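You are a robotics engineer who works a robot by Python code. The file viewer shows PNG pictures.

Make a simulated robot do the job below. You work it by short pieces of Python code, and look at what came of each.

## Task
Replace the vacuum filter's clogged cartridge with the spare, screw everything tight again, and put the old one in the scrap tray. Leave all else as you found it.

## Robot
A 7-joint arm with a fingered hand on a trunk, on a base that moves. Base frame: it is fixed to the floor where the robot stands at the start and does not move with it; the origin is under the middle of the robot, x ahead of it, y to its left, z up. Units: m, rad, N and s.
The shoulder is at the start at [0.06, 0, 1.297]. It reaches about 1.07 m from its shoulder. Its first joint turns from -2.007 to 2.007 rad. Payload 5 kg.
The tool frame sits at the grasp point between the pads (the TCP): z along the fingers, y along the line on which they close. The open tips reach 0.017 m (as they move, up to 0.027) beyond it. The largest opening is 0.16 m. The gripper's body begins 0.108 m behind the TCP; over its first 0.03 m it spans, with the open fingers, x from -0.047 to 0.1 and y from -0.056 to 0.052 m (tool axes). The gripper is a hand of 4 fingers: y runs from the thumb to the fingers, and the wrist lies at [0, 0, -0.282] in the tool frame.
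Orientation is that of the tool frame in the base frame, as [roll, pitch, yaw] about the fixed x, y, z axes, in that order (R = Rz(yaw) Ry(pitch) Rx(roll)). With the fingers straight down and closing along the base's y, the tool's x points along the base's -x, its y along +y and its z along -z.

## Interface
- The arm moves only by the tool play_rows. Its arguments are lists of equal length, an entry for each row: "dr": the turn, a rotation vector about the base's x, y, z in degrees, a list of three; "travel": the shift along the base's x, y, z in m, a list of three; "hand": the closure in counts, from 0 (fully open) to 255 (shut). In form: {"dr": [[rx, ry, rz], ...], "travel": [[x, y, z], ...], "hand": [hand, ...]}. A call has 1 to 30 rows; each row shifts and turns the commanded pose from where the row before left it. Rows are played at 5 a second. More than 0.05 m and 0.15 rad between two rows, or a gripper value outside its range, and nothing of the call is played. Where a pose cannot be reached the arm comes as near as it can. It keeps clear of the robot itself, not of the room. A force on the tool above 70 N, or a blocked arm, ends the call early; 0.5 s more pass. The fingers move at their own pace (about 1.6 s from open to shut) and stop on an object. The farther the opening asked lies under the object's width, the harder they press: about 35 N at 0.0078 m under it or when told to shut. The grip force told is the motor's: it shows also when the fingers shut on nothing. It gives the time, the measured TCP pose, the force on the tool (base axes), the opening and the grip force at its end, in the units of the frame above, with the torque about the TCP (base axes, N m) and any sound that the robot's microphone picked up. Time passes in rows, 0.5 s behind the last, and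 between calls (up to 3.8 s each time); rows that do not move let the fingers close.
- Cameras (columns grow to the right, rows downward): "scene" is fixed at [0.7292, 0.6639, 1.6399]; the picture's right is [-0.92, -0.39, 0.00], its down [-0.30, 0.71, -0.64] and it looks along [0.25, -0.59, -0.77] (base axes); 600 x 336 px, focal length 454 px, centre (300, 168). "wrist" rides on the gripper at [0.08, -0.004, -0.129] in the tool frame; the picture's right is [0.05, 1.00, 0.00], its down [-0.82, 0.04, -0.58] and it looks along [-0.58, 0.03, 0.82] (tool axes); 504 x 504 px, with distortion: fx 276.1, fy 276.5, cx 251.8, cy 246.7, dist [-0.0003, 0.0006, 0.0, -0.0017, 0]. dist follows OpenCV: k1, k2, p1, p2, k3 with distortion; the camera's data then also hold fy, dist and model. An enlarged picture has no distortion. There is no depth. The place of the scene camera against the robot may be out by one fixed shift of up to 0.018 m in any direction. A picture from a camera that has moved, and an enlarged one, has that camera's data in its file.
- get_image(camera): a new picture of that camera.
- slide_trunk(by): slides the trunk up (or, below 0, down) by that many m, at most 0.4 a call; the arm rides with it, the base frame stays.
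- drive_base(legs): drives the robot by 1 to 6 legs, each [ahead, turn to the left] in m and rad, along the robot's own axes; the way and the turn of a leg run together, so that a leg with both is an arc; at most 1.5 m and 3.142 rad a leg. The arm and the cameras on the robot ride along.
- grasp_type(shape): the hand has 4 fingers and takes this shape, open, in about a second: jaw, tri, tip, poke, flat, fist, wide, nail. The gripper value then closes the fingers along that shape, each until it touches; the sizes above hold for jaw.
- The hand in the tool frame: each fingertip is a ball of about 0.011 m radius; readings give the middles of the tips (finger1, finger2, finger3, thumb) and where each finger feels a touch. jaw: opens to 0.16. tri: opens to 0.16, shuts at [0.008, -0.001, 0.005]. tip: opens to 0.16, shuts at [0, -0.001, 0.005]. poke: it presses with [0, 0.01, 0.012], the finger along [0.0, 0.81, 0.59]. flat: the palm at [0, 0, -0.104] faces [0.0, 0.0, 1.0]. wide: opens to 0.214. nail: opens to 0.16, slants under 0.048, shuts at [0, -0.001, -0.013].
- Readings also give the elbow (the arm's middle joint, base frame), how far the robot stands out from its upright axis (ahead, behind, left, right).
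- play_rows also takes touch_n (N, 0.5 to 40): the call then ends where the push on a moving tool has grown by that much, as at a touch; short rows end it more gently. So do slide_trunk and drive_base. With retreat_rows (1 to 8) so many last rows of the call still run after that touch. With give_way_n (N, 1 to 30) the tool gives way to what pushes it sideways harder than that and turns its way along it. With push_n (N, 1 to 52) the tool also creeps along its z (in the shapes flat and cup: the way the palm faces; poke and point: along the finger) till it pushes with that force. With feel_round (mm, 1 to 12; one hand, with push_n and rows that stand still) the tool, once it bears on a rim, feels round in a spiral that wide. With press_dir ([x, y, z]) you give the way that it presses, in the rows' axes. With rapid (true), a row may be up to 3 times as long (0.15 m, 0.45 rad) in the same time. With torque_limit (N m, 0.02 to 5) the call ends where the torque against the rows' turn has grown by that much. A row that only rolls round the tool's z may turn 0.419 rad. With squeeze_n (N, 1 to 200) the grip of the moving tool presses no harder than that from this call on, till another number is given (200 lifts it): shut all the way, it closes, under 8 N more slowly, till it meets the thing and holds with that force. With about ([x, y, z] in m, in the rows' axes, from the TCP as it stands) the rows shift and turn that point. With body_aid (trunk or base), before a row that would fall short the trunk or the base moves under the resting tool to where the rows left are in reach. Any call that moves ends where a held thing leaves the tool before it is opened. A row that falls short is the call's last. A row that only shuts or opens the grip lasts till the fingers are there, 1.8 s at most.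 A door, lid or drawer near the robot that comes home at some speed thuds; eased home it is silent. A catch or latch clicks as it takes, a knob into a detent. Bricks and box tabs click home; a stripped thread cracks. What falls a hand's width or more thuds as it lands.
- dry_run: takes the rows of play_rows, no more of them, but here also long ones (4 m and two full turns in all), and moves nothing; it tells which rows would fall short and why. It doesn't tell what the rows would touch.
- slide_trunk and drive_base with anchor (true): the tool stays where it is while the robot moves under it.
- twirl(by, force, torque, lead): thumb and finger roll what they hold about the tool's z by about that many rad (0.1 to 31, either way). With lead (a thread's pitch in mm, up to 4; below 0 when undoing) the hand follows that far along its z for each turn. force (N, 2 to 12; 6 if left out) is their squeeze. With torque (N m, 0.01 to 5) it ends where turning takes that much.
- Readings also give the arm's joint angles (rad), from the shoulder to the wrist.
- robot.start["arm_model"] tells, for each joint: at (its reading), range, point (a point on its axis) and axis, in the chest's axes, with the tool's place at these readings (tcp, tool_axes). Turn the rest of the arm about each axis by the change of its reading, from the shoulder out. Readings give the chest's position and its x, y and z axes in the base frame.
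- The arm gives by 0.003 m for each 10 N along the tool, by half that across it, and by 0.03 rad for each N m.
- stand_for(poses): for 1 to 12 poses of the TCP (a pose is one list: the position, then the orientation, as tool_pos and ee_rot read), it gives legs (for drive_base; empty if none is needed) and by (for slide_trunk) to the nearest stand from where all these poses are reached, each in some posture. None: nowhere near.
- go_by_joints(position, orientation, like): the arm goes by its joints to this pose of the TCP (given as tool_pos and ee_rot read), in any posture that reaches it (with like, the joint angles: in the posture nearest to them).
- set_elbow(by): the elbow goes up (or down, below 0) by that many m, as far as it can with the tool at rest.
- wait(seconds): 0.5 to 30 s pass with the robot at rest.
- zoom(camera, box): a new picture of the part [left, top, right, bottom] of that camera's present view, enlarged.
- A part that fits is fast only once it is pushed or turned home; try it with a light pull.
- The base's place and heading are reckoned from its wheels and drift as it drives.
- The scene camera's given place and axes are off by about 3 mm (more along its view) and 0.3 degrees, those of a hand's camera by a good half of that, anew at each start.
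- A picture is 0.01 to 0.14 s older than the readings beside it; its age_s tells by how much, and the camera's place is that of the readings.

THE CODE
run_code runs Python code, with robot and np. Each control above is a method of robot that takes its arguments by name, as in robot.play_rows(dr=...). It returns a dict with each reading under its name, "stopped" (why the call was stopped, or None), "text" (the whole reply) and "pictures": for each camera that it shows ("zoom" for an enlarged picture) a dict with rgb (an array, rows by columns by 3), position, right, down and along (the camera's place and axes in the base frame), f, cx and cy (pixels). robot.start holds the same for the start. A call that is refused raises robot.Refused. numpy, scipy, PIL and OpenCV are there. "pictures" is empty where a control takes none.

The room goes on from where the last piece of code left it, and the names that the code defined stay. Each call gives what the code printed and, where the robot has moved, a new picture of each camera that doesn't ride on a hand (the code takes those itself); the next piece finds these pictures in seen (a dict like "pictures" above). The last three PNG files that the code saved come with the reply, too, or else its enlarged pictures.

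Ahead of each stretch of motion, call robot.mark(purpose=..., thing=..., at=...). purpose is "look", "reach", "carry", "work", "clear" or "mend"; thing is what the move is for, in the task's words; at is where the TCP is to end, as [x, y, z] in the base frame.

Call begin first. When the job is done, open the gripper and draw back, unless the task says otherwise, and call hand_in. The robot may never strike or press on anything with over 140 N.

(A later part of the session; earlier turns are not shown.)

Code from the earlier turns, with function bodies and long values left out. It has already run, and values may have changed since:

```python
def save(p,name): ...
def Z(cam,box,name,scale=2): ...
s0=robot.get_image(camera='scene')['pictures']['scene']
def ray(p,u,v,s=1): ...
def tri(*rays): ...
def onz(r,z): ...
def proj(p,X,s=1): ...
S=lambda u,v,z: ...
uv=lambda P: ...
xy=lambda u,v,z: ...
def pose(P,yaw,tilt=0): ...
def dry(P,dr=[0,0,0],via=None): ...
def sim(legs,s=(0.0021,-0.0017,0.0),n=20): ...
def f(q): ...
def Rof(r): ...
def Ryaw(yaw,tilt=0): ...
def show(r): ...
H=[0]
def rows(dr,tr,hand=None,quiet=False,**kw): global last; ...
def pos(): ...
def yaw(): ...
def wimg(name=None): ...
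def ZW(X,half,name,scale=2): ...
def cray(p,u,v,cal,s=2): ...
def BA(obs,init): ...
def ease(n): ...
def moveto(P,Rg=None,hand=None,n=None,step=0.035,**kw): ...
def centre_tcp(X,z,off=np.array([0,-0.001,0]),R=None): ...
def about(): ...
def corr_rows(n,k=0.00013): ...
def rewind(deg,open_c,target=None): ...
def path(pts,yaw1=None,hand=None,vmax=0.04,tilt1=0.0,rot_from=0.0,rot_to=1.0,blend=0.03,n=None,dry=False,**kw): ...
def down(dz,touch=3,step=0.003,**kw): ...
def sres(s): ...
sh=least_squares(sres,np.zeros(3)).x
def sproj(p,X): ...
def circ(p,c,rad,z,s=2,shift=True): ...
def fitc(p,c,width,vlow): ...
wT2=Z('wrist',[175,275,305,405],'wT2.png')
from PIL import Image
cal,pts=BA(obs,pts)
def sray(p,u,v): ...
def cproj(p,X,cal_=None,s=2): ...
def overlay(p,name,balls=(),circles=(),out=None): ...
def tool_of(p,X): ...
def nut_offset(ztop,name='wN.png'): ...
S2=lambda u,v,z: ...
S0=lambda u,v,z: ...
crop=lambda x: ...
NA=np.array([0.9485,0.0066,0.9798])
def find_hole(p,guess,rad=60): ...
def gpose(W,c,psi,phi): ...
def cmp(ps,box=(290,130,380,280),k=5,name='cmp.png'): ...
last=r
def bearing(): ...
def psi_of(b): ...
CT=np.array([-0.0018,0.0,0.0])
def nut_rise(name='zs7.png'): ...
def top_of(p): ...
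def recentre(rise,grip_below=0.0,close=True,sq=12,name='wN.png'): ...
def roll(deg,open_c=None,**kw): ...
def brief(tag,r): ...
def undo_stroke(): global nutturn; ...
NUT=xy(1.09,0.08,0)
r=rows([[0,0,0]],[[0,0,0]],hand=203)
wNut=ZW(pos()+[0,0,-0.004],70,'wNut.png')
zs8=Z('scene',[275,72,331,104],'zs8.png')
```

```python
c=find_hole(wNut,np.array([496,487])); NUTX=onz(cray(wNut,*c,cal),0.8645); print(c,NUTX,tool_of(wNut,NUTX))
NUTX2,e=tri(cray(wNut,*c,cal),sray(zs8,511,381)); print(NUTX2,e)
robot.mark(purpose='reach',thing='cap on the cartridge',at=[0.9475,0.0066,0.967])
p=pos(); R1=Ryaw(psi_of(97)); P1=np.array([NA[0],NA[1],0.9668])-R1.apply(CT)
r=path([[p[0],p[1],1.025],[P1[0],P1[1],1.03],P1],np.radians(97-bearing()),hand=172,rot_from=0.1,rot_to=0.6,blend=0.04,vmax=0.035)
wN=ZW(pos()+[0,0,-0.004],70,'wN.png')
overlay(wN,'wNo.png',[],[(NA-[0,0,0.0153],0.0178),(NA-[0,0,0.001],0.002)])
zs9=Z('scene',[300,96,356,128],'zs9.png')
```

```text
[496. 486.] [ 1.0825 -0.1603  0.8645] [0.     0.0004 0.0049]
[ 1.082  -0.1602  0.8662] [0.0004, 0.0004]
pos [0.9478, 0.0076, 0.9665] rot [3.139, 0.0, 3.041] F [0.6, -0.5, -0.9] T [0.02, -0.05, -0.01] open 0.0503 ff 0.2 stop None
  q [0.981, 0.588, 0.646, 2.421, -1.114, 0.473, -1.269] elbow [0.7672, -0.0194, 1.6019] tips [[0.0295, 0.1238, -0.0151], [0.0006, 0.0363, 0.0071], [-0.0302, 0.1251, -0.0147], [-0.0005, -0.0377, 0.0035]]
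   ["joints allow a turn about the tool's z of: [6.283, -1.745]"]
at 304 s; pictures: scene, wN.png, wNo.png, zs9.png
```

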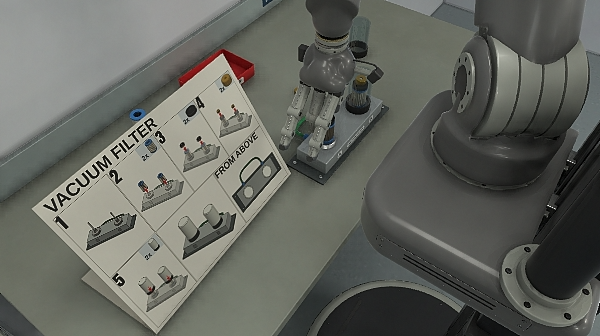

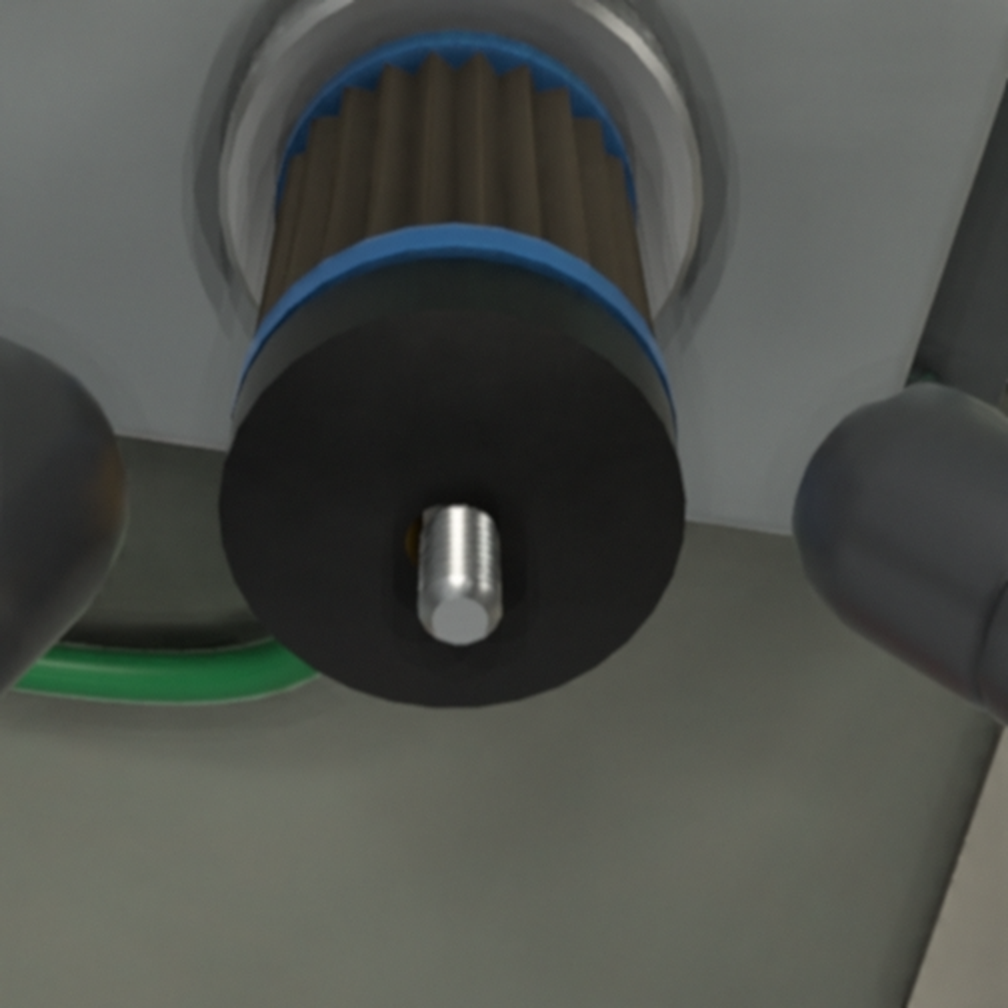

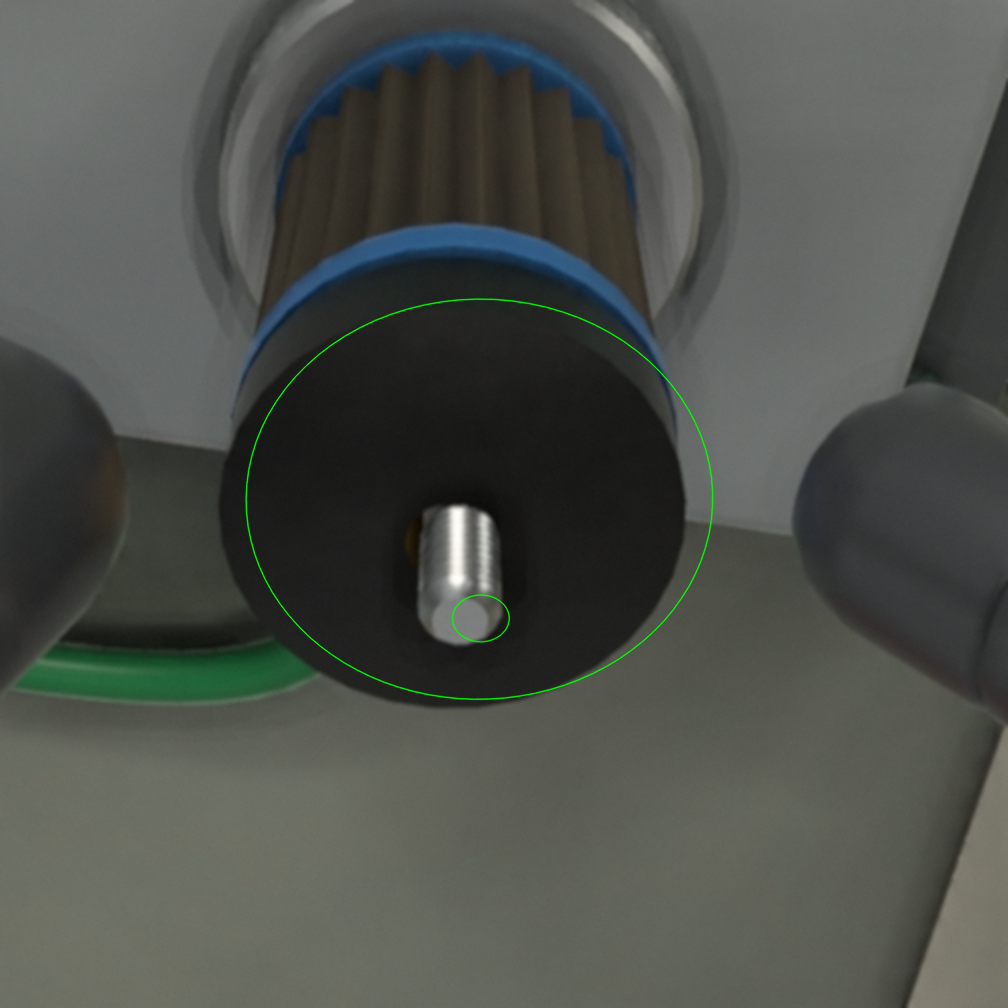

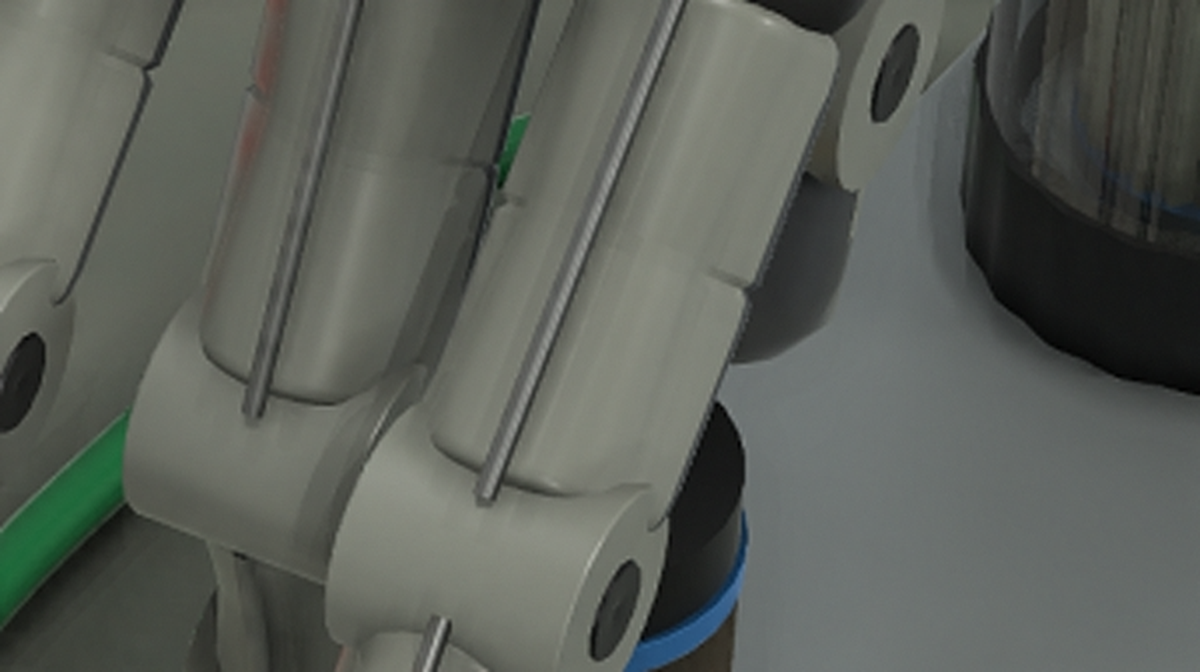

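```python
X=onz(cray(wN,460,621,cal),0.9788); print('rod tip in tool',tool_of(wN,X),X)
r=rows([[0,0,0]]*2,[[0,0,0]]*2,hand=255,squeeze_n=8)
wCap0=ZW(pos()+[0,0,-0.004],70,'wCap0.png'); CAPpose=(pos(),Rof(last))
robot.mark(purpose='carry',thing='cap',at=[float(NUTX[0]),float(NUTX[1]),0.876])
r=rows([[0,0,0]]*7,[[0,0,z] for z in [0.002,0.003,0.004,0.004,0.004,0.005,0.005]],touch_n=6)
wCap1=ZW(pos()+[0,0,-0.004],70,'wCap1.png')
zs9=Z('scene',[300,96,356,128],'zs9.png')
```

```text
rod tip in tool [-0.0011 -0.0023 -0.0123] [0.9487 0.0052 0.9788]
pos [0.9478, 0.0078, 0.9667] rot [3.141, 0.001, 3.041] F [0.3, 0.9, -0.6] T [-0.01, -0.02, 0.01] open 0.0298 ff 7.5 stop None
  q [0.979, 0.586, 0.646, 2.421, -1.114, 0.471, -1.269] elbow [0.7713, -0.0207, 1.5997] tips [[0.0311, 0.1046, -0.0016], [0.0003, 0.024, 0.0062], [-0.0302, 0.1049, -0.0007], [0.0006, -0.0292, 0.0045]]
   ['mean force: [-0.19, 0.13, 0.01]', 'touch: [-, [0.0023, 0.0167, 0.0057], -, [-0.0027, -0.0183, 0.0038]]', "joints allow a turn about the tool's z of: [6.283, -1.745]"]
pos [0.9465, 0.0077, 0.9936] rot [3.139, 0.001, 3.041] F [-0.1, 0.4, -0.2] T [0.01, -0.01, 0.01] open 0.0298 ff 8.0 stop None
  q [1.068, 0.529, 0.747, 2.431, -1.014, 0.532, -1.388] elbow [0.7454, -0.0067, 1.616] tips [[0.0301, 0.0953, 0.0046], [0.0003, 0.024, 0.0062], [-0.0301, 0.0954, 0.0047], [0.0001, -0.0269, 0.004]]
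   ['touch: [-, [0.0015, 0.0154, 0.0063], -, [-0.0017, -0.0182, 0.0039]]', "joints allow a turn about the tool's z of: [6.283, -1.745]"]
at 308 s; pictures: scene, wCap0.png, wCap1.png, zs9.png
```

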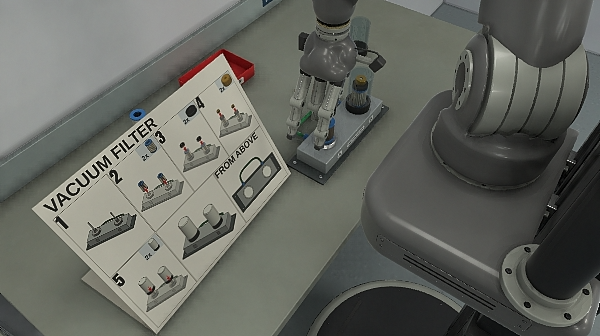

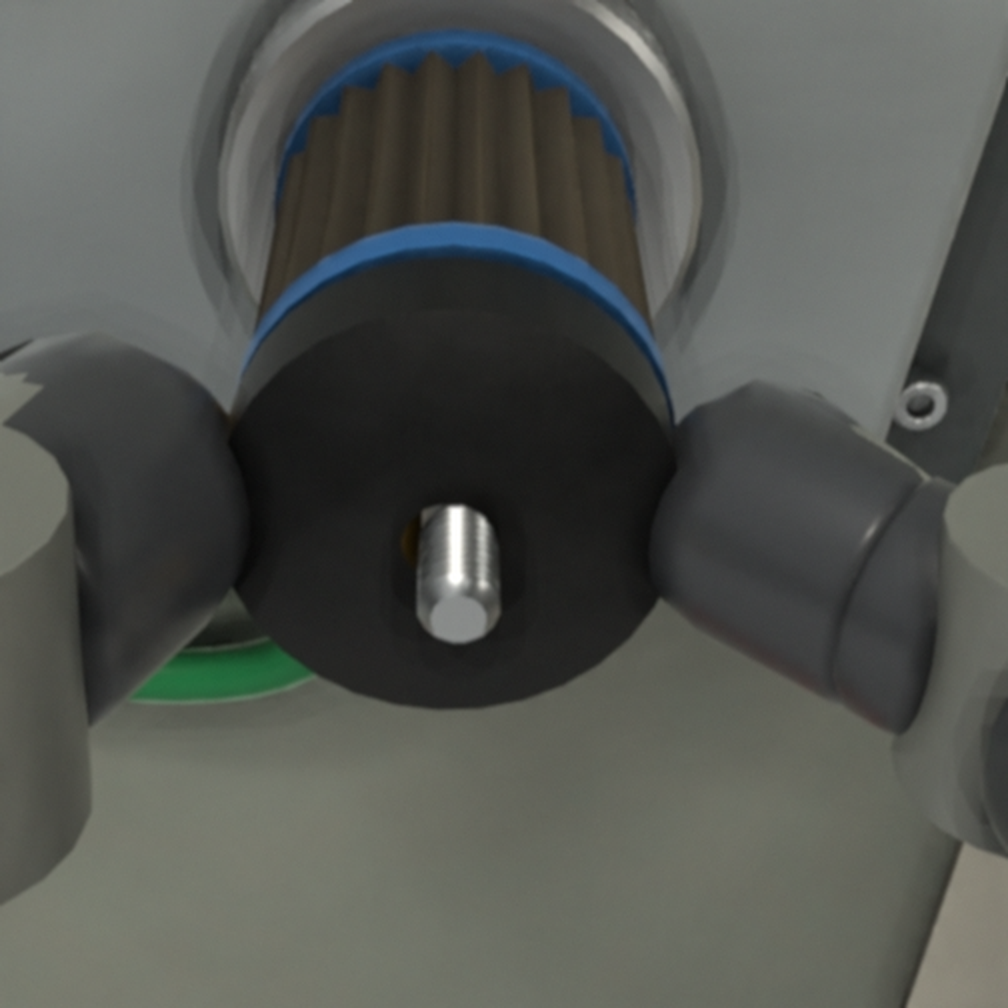

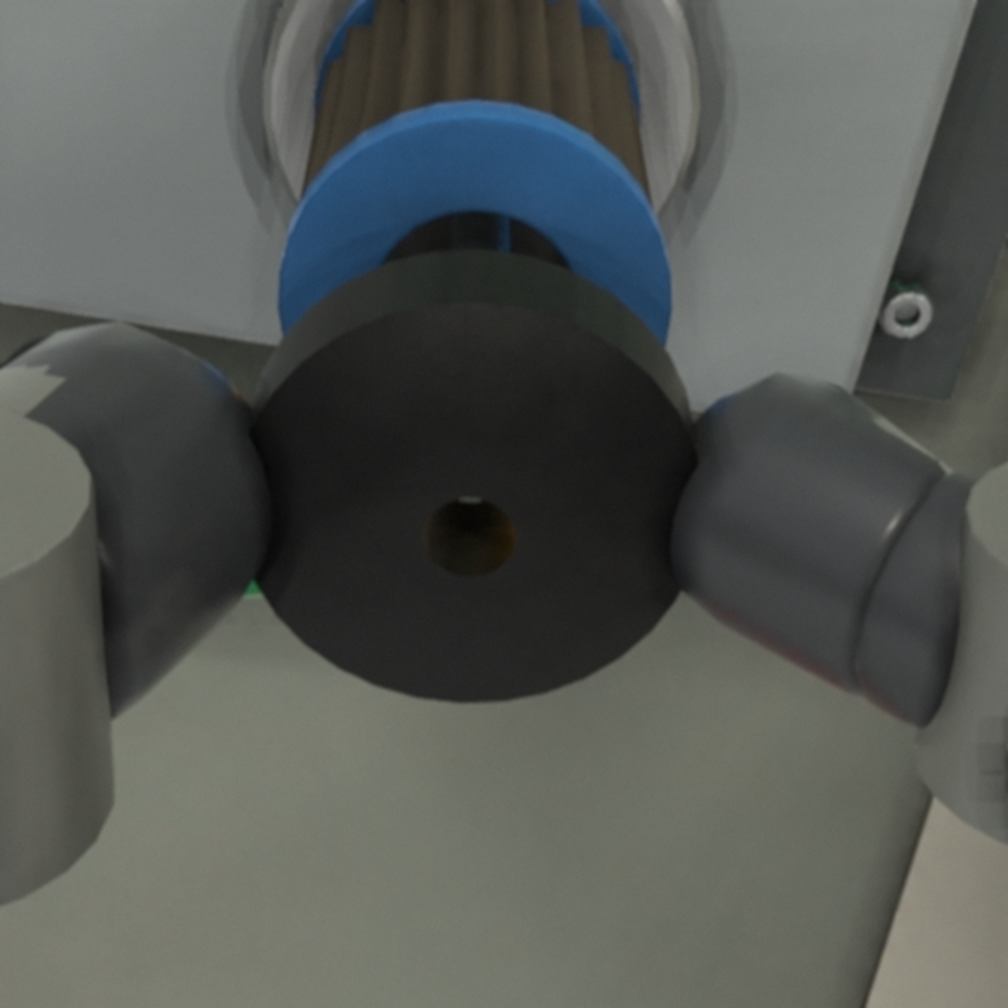

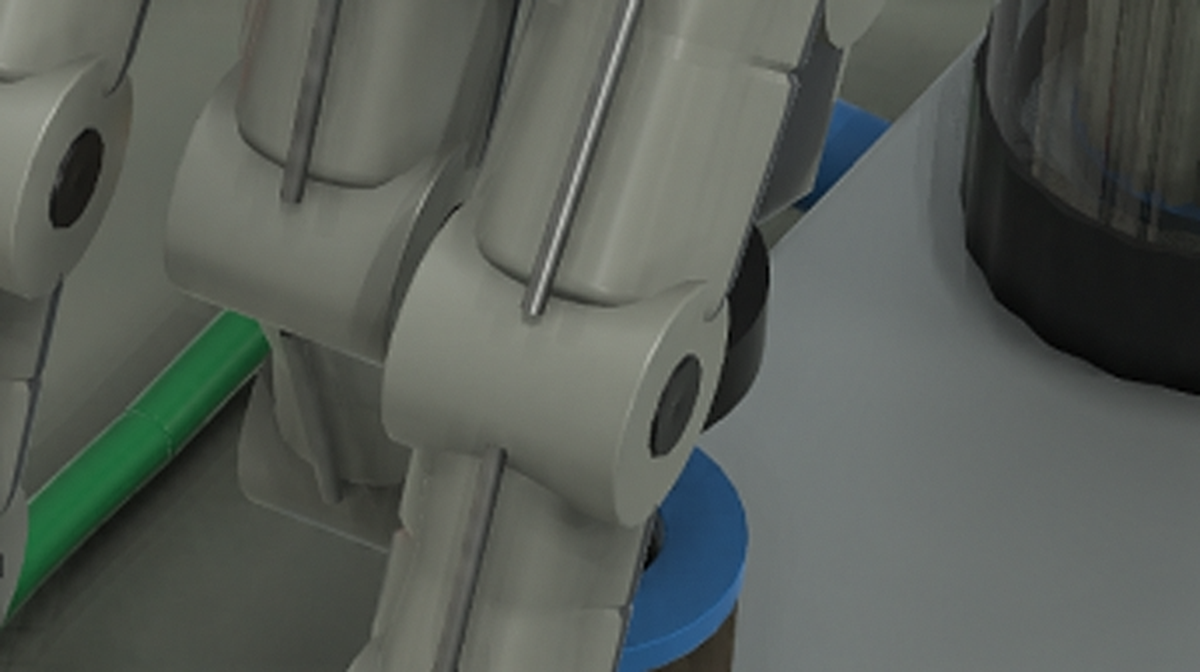

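```python
X=onz(cray(wCap1,471,537,cal),wCap1['tool_pos'][2]+0.0005); capc=tool_of(wCap1,X); print(capc)
p=pos(); P1=NUTX-Rof(last).apply([capc[0],capc[1],0]); P1[2]=0.890
r=path([[p[0],p[1],1.03],[P1[0],P1[1],1.02],P1],0.0,blend=0.04,vmax=0.035)
wQ=ZW(pos()+[0,0,-0.012],70,'wQ.png')
zs8=Z('scene',[275,72,331,104],'zs8.png')
```

```text
[-0.0016 -0.0018 -0.0005]
pos [1.0823, -0.1598, 0.8899] rot [3.141, -0.002, 3.041] F [-0.4, -0.7, -0.5] T [-0.01, 0.05, -0.03] open 0.0298 ff 8.4 stop None
  q [0.944, 1.04, 0.6, 1.728, -1.101, 0.784, -1.723] elbow [0.8206, -0.113, 1.4634] tips [[0.0301, 0.0953, 0.0046], [0.0003, 0.024, 0.0062], [-0.0301, 0.0954, 0.0047], [0.0001, -0.0269, 0.004]]
   ['touch: [-, [0.002, 0.0163, 0.0063], -, [-0.0018, -0.0179, 0.0042]]', "joints allow a turn about the tool's z of: [6.283, -1.222]"]
at 311 s; pictures: scene, wQ.png, zs8.png
```

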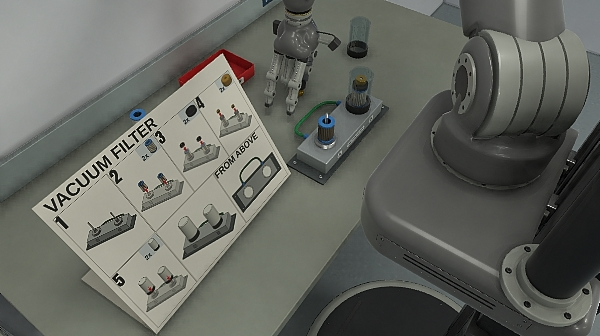

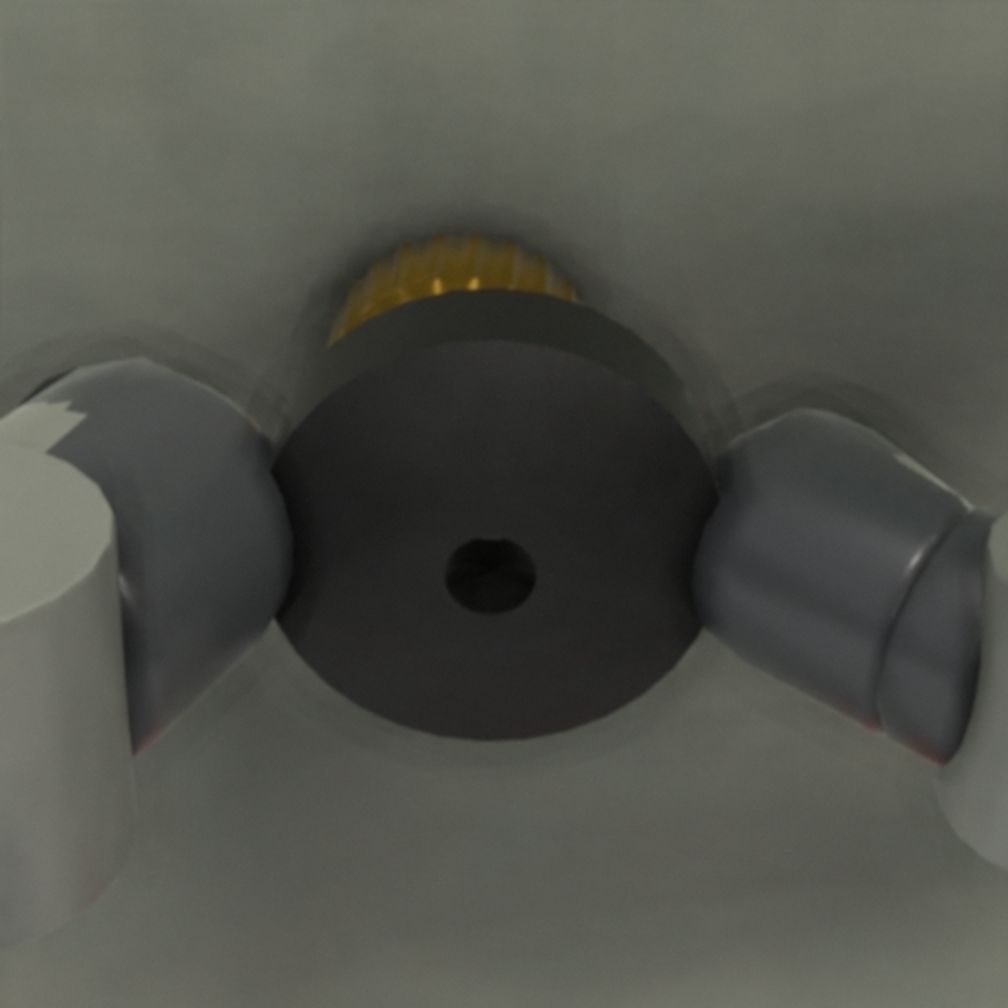

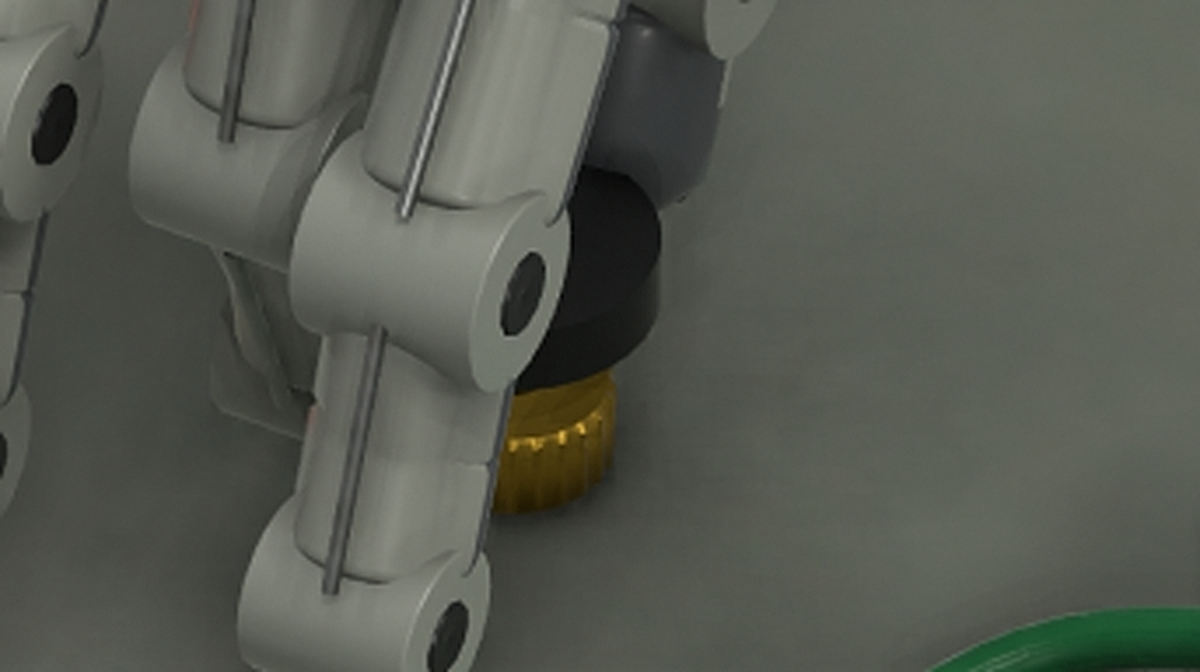

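```python
d=Rof(last).apply([0,-0.002,0]); n=9
r=rows([[0,0,0]]*n,[d/2+[0,0,-0.002]]*2+[[0,0,-0.002]]*(n-2),touch_n=2.0)
if r['stopped']:
    robot.mark(purpose='clear',thing='cap',at=[1.082,-0.162,0.93])
    r=rows([[0,0,0]],[[0,0,0]],hand=172)
    CAPset=(pos(),Rof(last))
wCap2=ZW(pos()+[0,0,-0.004],70,'wCap2.png')
zs8=Z('scene',[275,72,331,104],'zs8.png')
```

```text
pos [1.0801, -0.16, 0.874] rot [3.141, -0.002, 3.043] F [-0.2, 0.2, 1.5] T [-0.06, -0.02, -0.02] open 0.0302 ff 8.3 stop stopped in row 9: the force on the tool changed by as much as was asked; the commanded pose now lies on the row's line, as far along as the tool got
  q [0.934, 1.07, 0.579, 1.712, -1.11, 0.761, -1.712] elbow [0.8238, -0.1182, 1.4533] tips [[0.0301, 0.0953, 0.0046], [0.0003, 0.024, 0.0062], [-0.0301, 0.0954, 0.0047], [0.0001, -0.0269, 0.004]]
   ['touch: [-, [0.0022, 0.0166, 0.0056], -, [-0.0024, -0.0184, 0.0034]]', "joints allow a turn about the tool's z of: [6.283, -1.222]", "stopped in row 9: the force on the tool changed by as much as was asked; the commanded pose now lies on the row's line, as far along as the tool got"]
pos [1.0801, -0.16, 0.8737] rot [3.141, -0.002, 3.041] F [0.5, 0.6, -0.4] T [0.01, 0.03, 0.02] open 0.0519 ff 0.0 stop None
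  q [0.934, 1.072, 0.579, 1.71, -1.11, 0.761, -1.712] elbow [0.8238, -0.1182, 1.4533] tips [[0.0298, 0.1254, -0.0156], [0.0, 0.0365, 0.0059], [-0.0305, 0.123, -0.0122], [0.0007, -0.0377, 0.0037]]
   ['mean force: [0.09, -0.06, 0.5]', "joints allow a turn about the tool's z of: [6.283, -1.222]"]
at 315 s; pictures: scene, wCap2.png, zs8.png
```

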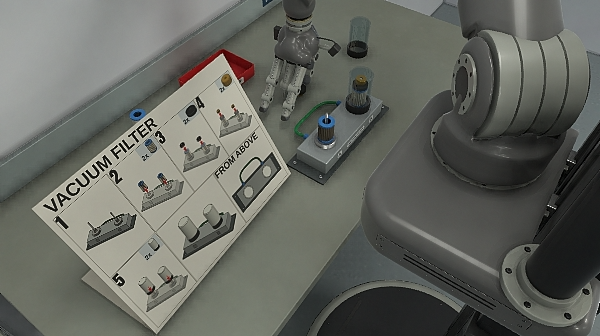

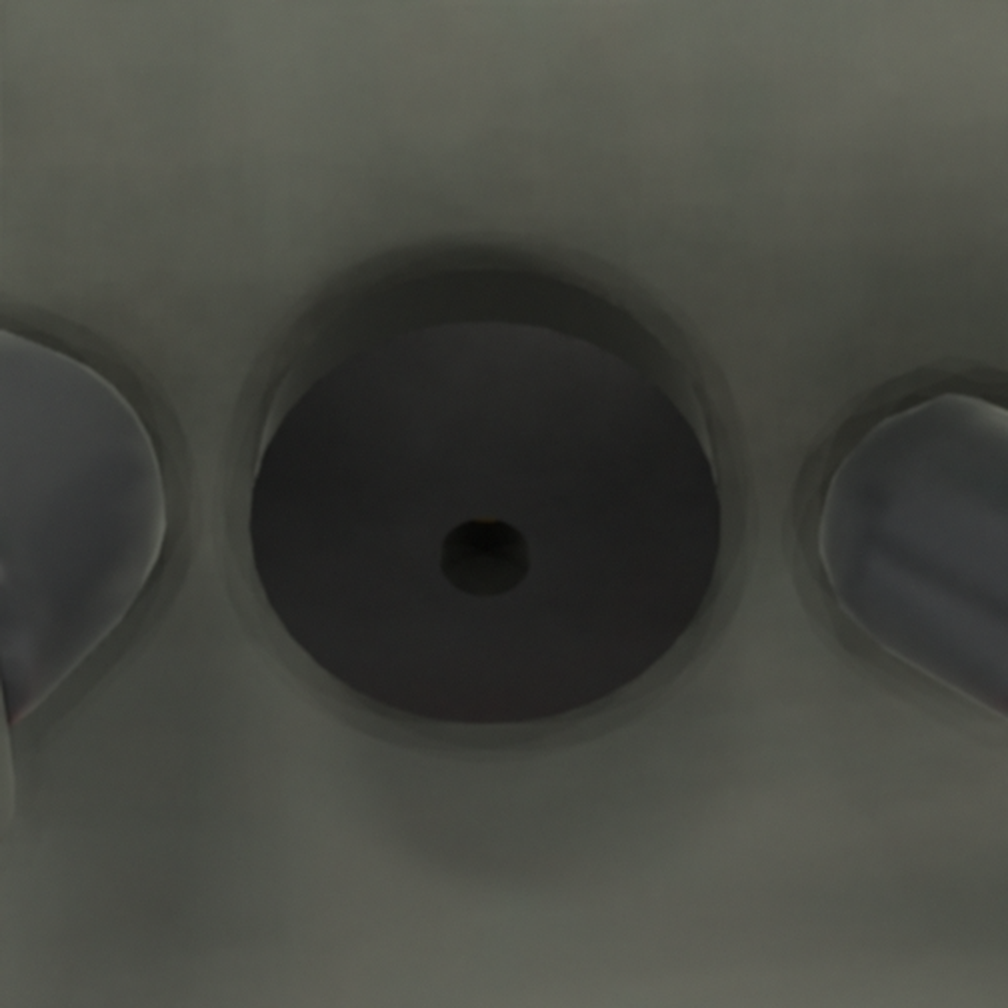

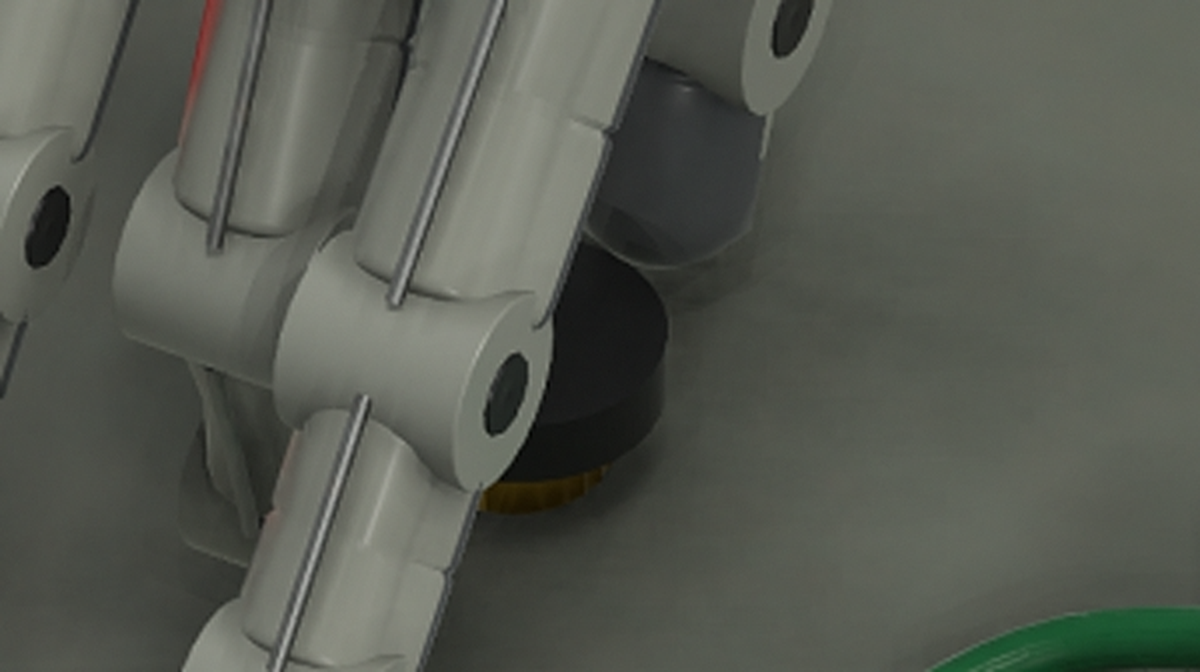

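```python
Image.open('wT2.png').save('a1.png')
robot.mark(purpose='reach',thing='clogged cartridge',at=[0.9475,0.0066,0.953])
p=pos(); R1=Ryaw(psi_of(95)); P1=np.array([NA[0],NA[1],0.953])-R1.apply(CT)
r=path([[p[0],p[1],1.025],[P1[0],P1[1],1.03],P1],np.radians(95-bearing()),rot_from=0.1,rot_to=0.6,blend=0.04,vmax=0.035)
wN=ZW(pos()+[0,0,-0.004],80,'wN.png')
```

```text
pos [0.9471, 0.007, 0.9529] rot [-3.142, -0.002, 3.01] F [-0.1, -0.8, -0.4] T [-0.01, -0.04, 0.03] open 0.052 ff 0.1 stop None
  q [0.918, 0.614, 0.579, 2.41, -1.145, 0.435, -1.189] elbow [0.7858, -0.0182, 1.5927] tips [[0.0301, 0.1233, -0.0131], [0.0, 0.0365, 0.0059], [-0.0301, 0.1226, -0.0138], [0.0007, -0.0377, 0.0037]]
   ["joints allow a turn about the tool's z of: [6.283, -1.92]"]
at 319 s; pictures: scene, a1.png, wN.png
```

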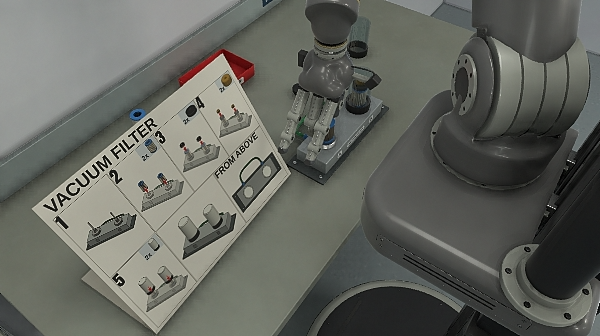

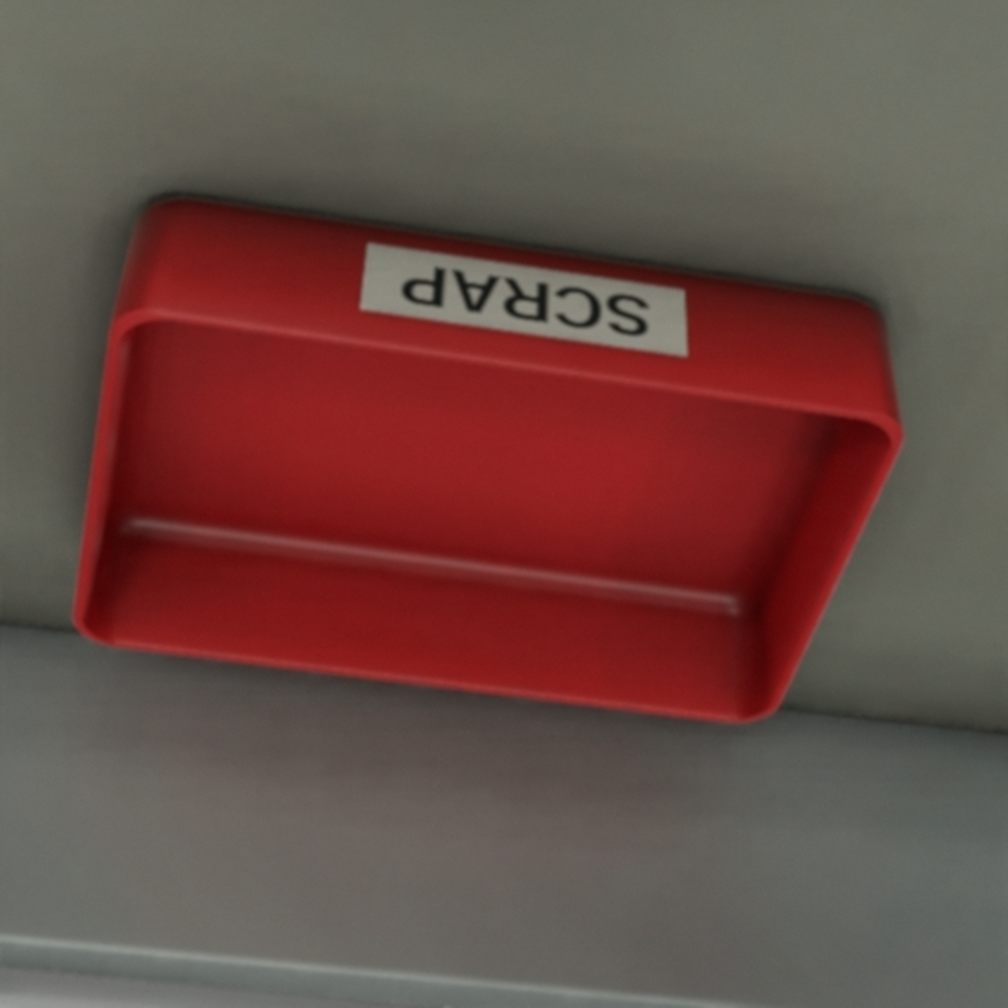

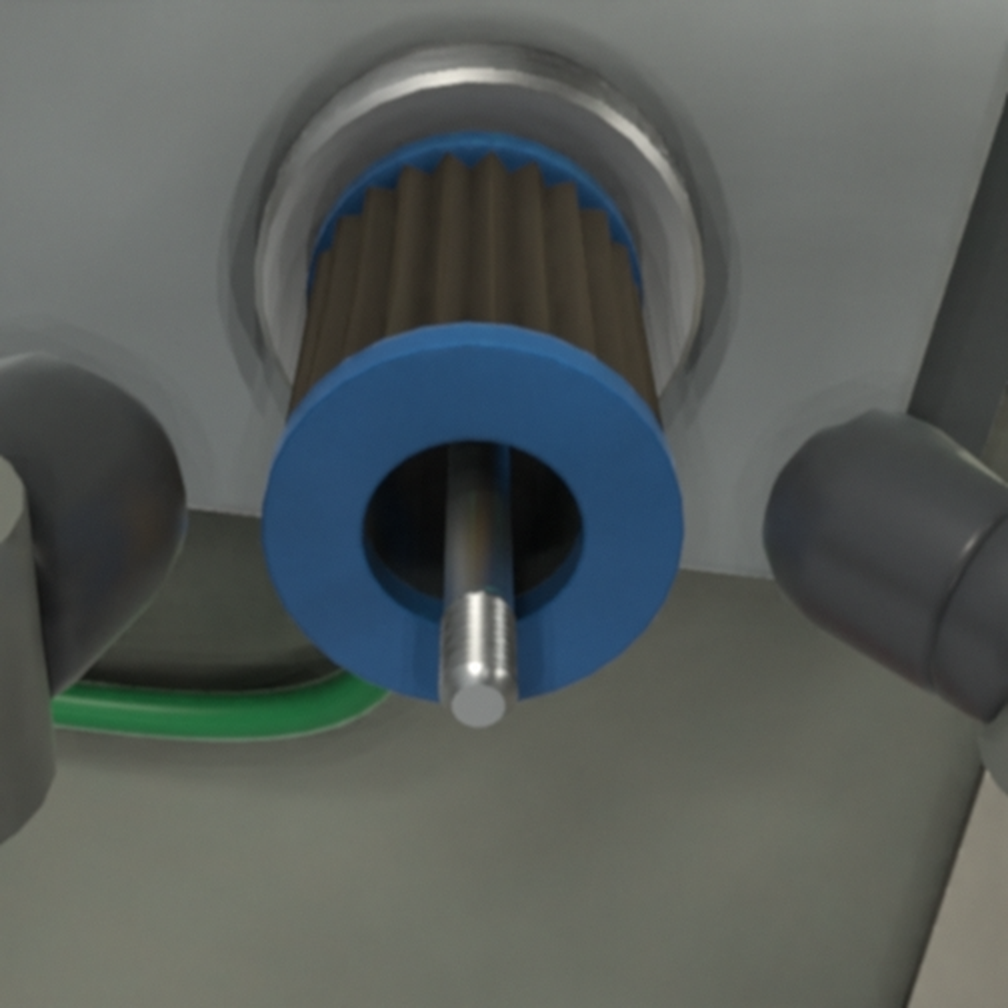

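```python
for q,w in [((672,148),(82,630)),((764,195),(122,322)),((536,238),(765,718))]:
    o,d=ray(s0,*q,3); X,e=tri((o+sh,d),cray(wT2,*w,cal)); print('tray',uv(X),e)
print(uv(onz(cray(wT2,897,430,cal),0.886)),'upstand',uv(onz(cray(wT2,0,625,cal),0.852)),uv(onz(cray(wT2,1008,735,cal),0.852)))
X=onz(cray(wN,473,535,cal),0.9555); a=tool_of(wN,X); print('cart',a,'rod',tool_of(wN,onz(cray(wN,478,705,cal),0.9788)))
d=Rof(last).apply([a[0]-CT[0],0,0])*0.8; d[2]=0
if np.linalg.norm(d)<0.0006: d*=0
r=rows([[0,0,0]]*3,[d,[0,0,0],[0,0,0]],hand=[H[0],255,255],squeeze_n=10)
wOld0=ZW(pos()+[0,0,-0.004],80,'wOld0.png')
robot.mark(purpose='carry',thing='clogged cartridge',at=[float(x) for x in xy(1.285,0.185,0.9)])
r=rows([[0,0,0]]*4,[[0,0,z] for z in [0.002,0.004,0.005,0.005]],touch_n=7)
wOld1=ZW(pos()+[0,0,-0.004],80,'wOld1.png')
```

```text
tray [1.3393 0.0841 0.8915] [0.0002, 0.0002]
tray [1.2304 0.0871 0.8906] [0.0013, 0.0013]
tray [1.3479 0.2468 0.8911] [0.0008, 0.0008]
[1.2421 0.2515 0.886 ] upstand [1.4042 0.0582 0.852 ] [1.4052 0.3318 0.852 ]
cart [-0.0007 -0.0016 -0.0026] rod [-0.0009 -0.0011 -0.0259]
pos [0.9484, 0.0063, 0.9536] rot [-3.142, -0.002, 3.011] F [-0.3, -0.6, -0.4] T [0.01, 0.0, 0.01] open 0.0325 ff 9.8 stop None
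  q [0.92, 0.613, 0.578, 2.414, -1.147, 0.433, -1.189] elbow [0.7832, -0.021, 1.5958] tips [[0.0307, 0.1128, -0.0041], [-0.0007, 0.0261, 0.0059], [-0.0311, 0.1093, -0.0028], [0.0, -0.0275, 0.0047]]
   ['mean force: [0.04, -0.22, 0.15]', 'touch: [-, [0.0021, 0.0179, 0.0055], -, [-0.0013, -0.0166, 0.0041]]', "joints allow a turn about the tool's z of: [6.283, -1.92]"]
pos [0.9475, 0.0066, 0.9693] rot [-3.142, -0.002, 3.01] F [0.4, -1.1, -0.6] T [-0.01, 0.0, -0.01] open 0.0319 ff 9.5 stop None
  q [0.972, 0.576, 0.641, 2.421, -1.086, 0.473, -1.264] elbow [0.7707, -0.0129, 1.6051] tips [[0.0301, 0.105, -0.0003], [-0.0007, 0.0261, 0.0059], [-0.0304, 0.1054, 0.0003], [0.0003, -0.0268, 0.004]]
   ['touch: [-, [0.0019, 0.0172, 0.0064], -, [-0.0014, -0.0174, 0.0042]]', "joints allow a turn about the tool's z of: [6.283, -1.92]"]
at 322 s; pictures: scene, wOld0.png, wOld1.png
```

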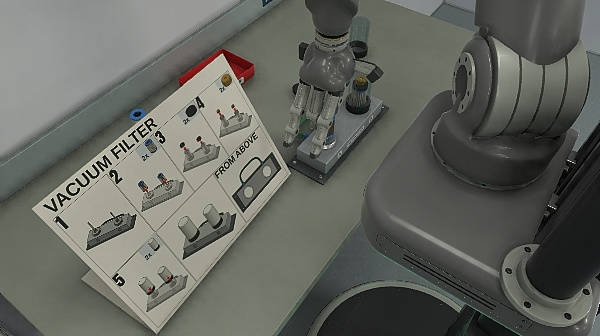

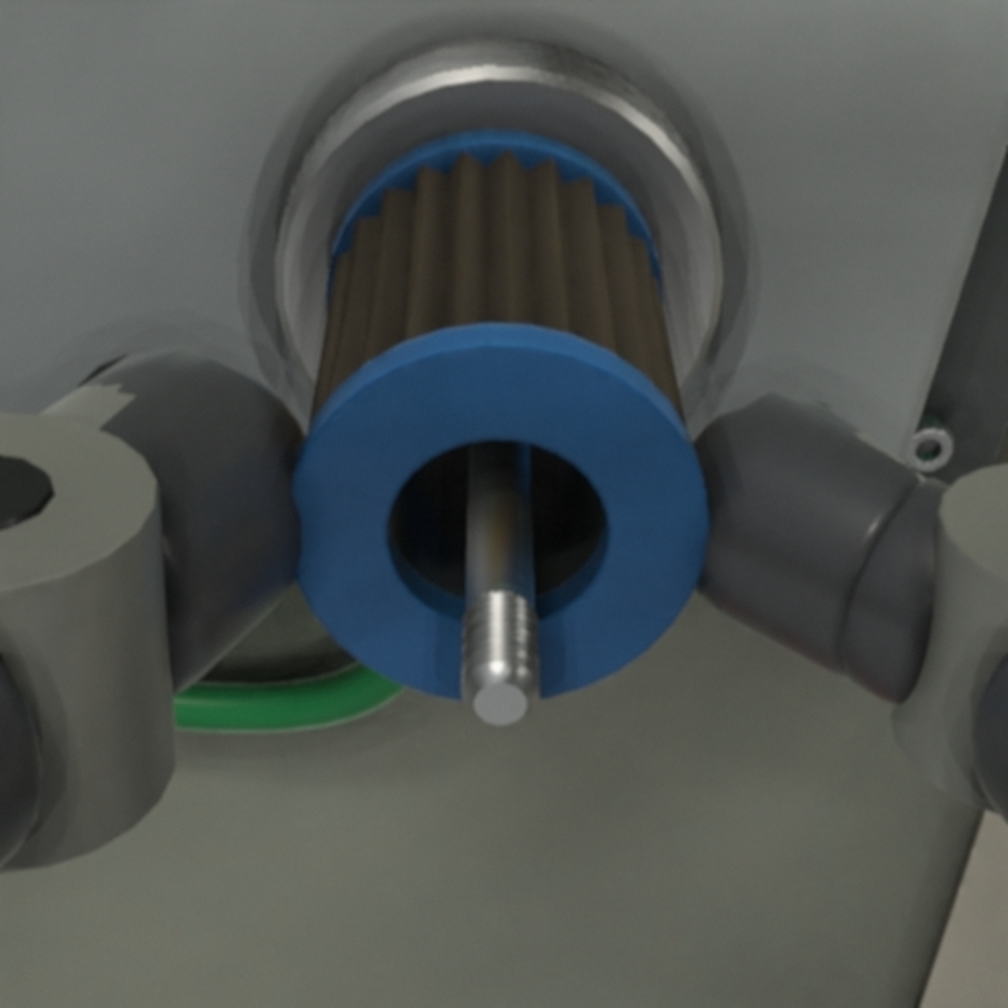

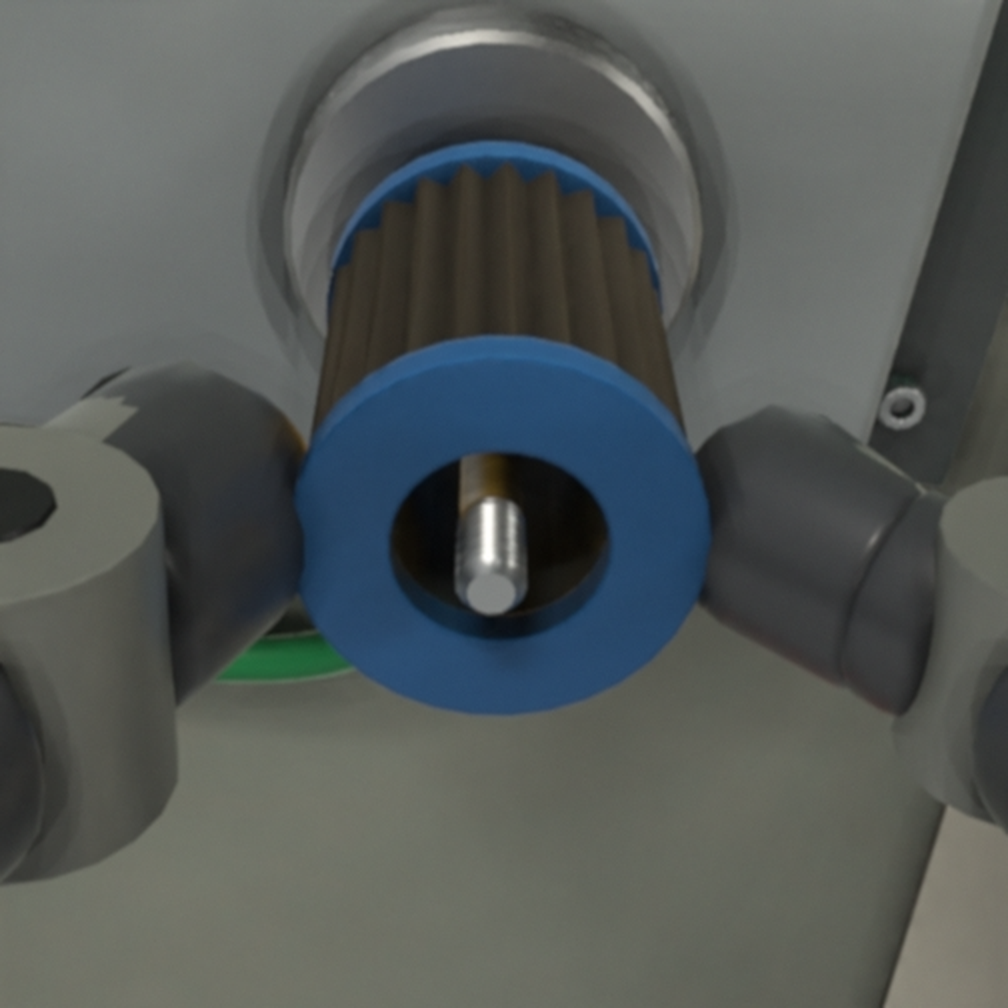

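```python
p=pos(); T=xy(1.287,0.188,0)
pts_=[[p[0],p[1],1.062],list(xy(1.03,0.135,1.05)),list(xy(1.2,0.14,1.01)),[T[0],T[1],0.985],[T[0],T[1],0.917]]
path(pts_,np.radians(88-bearing()),rot_from=0.2,rot_to=0.7,blend=0.025,vmax=0.035,dry=True)
r=path(pts_,np.radians(88-bearing()),rot_from=0.2,rot_to=0.7,blend=0.025,vmax=0.035)
w10=wimg('w10.png')
zs9=Z('scene',[290,100,370,160],'zs9.png')
```

```text
19 every row is in reach
fingertips at the last pose, as now bent (base frame): [[1.294, 0.011, 0.916], [1.303, -0.073, 0.91], [1.352, -0.005, 0.916], [1.29, -0.125, 0.913]]
pos [1.2962, -0.0985, 0.9163] rot [-3.139, -0.001, 2.886] F [-1.6, -0.2, -0.3] T [-0.01, 0.0, 0.04] open 0.0321 ff 9.9 stop None
  q [0.529, 1.262, 0.627, 1.08, -1.051, 1.18, -1.719] elbow [0.9526, -0.0404, 1.3826] tips [[0.0299, 0.1061, -0.0004], [-0.0007, 0.0261, 0.0059], [-0.0301, 0.1059, -0.0002], [0.0003, -0.0268, 0.004]]
   ['touch: [-, [0.0019, 0.0186, 0.0057], -, [-0.0012, -0.0169, 0.005]]', "joints allow a turn about the tool's z of: [5.76, -1.222]"]
at 326 s; pictures: scene, w10.png, zs9.png
```

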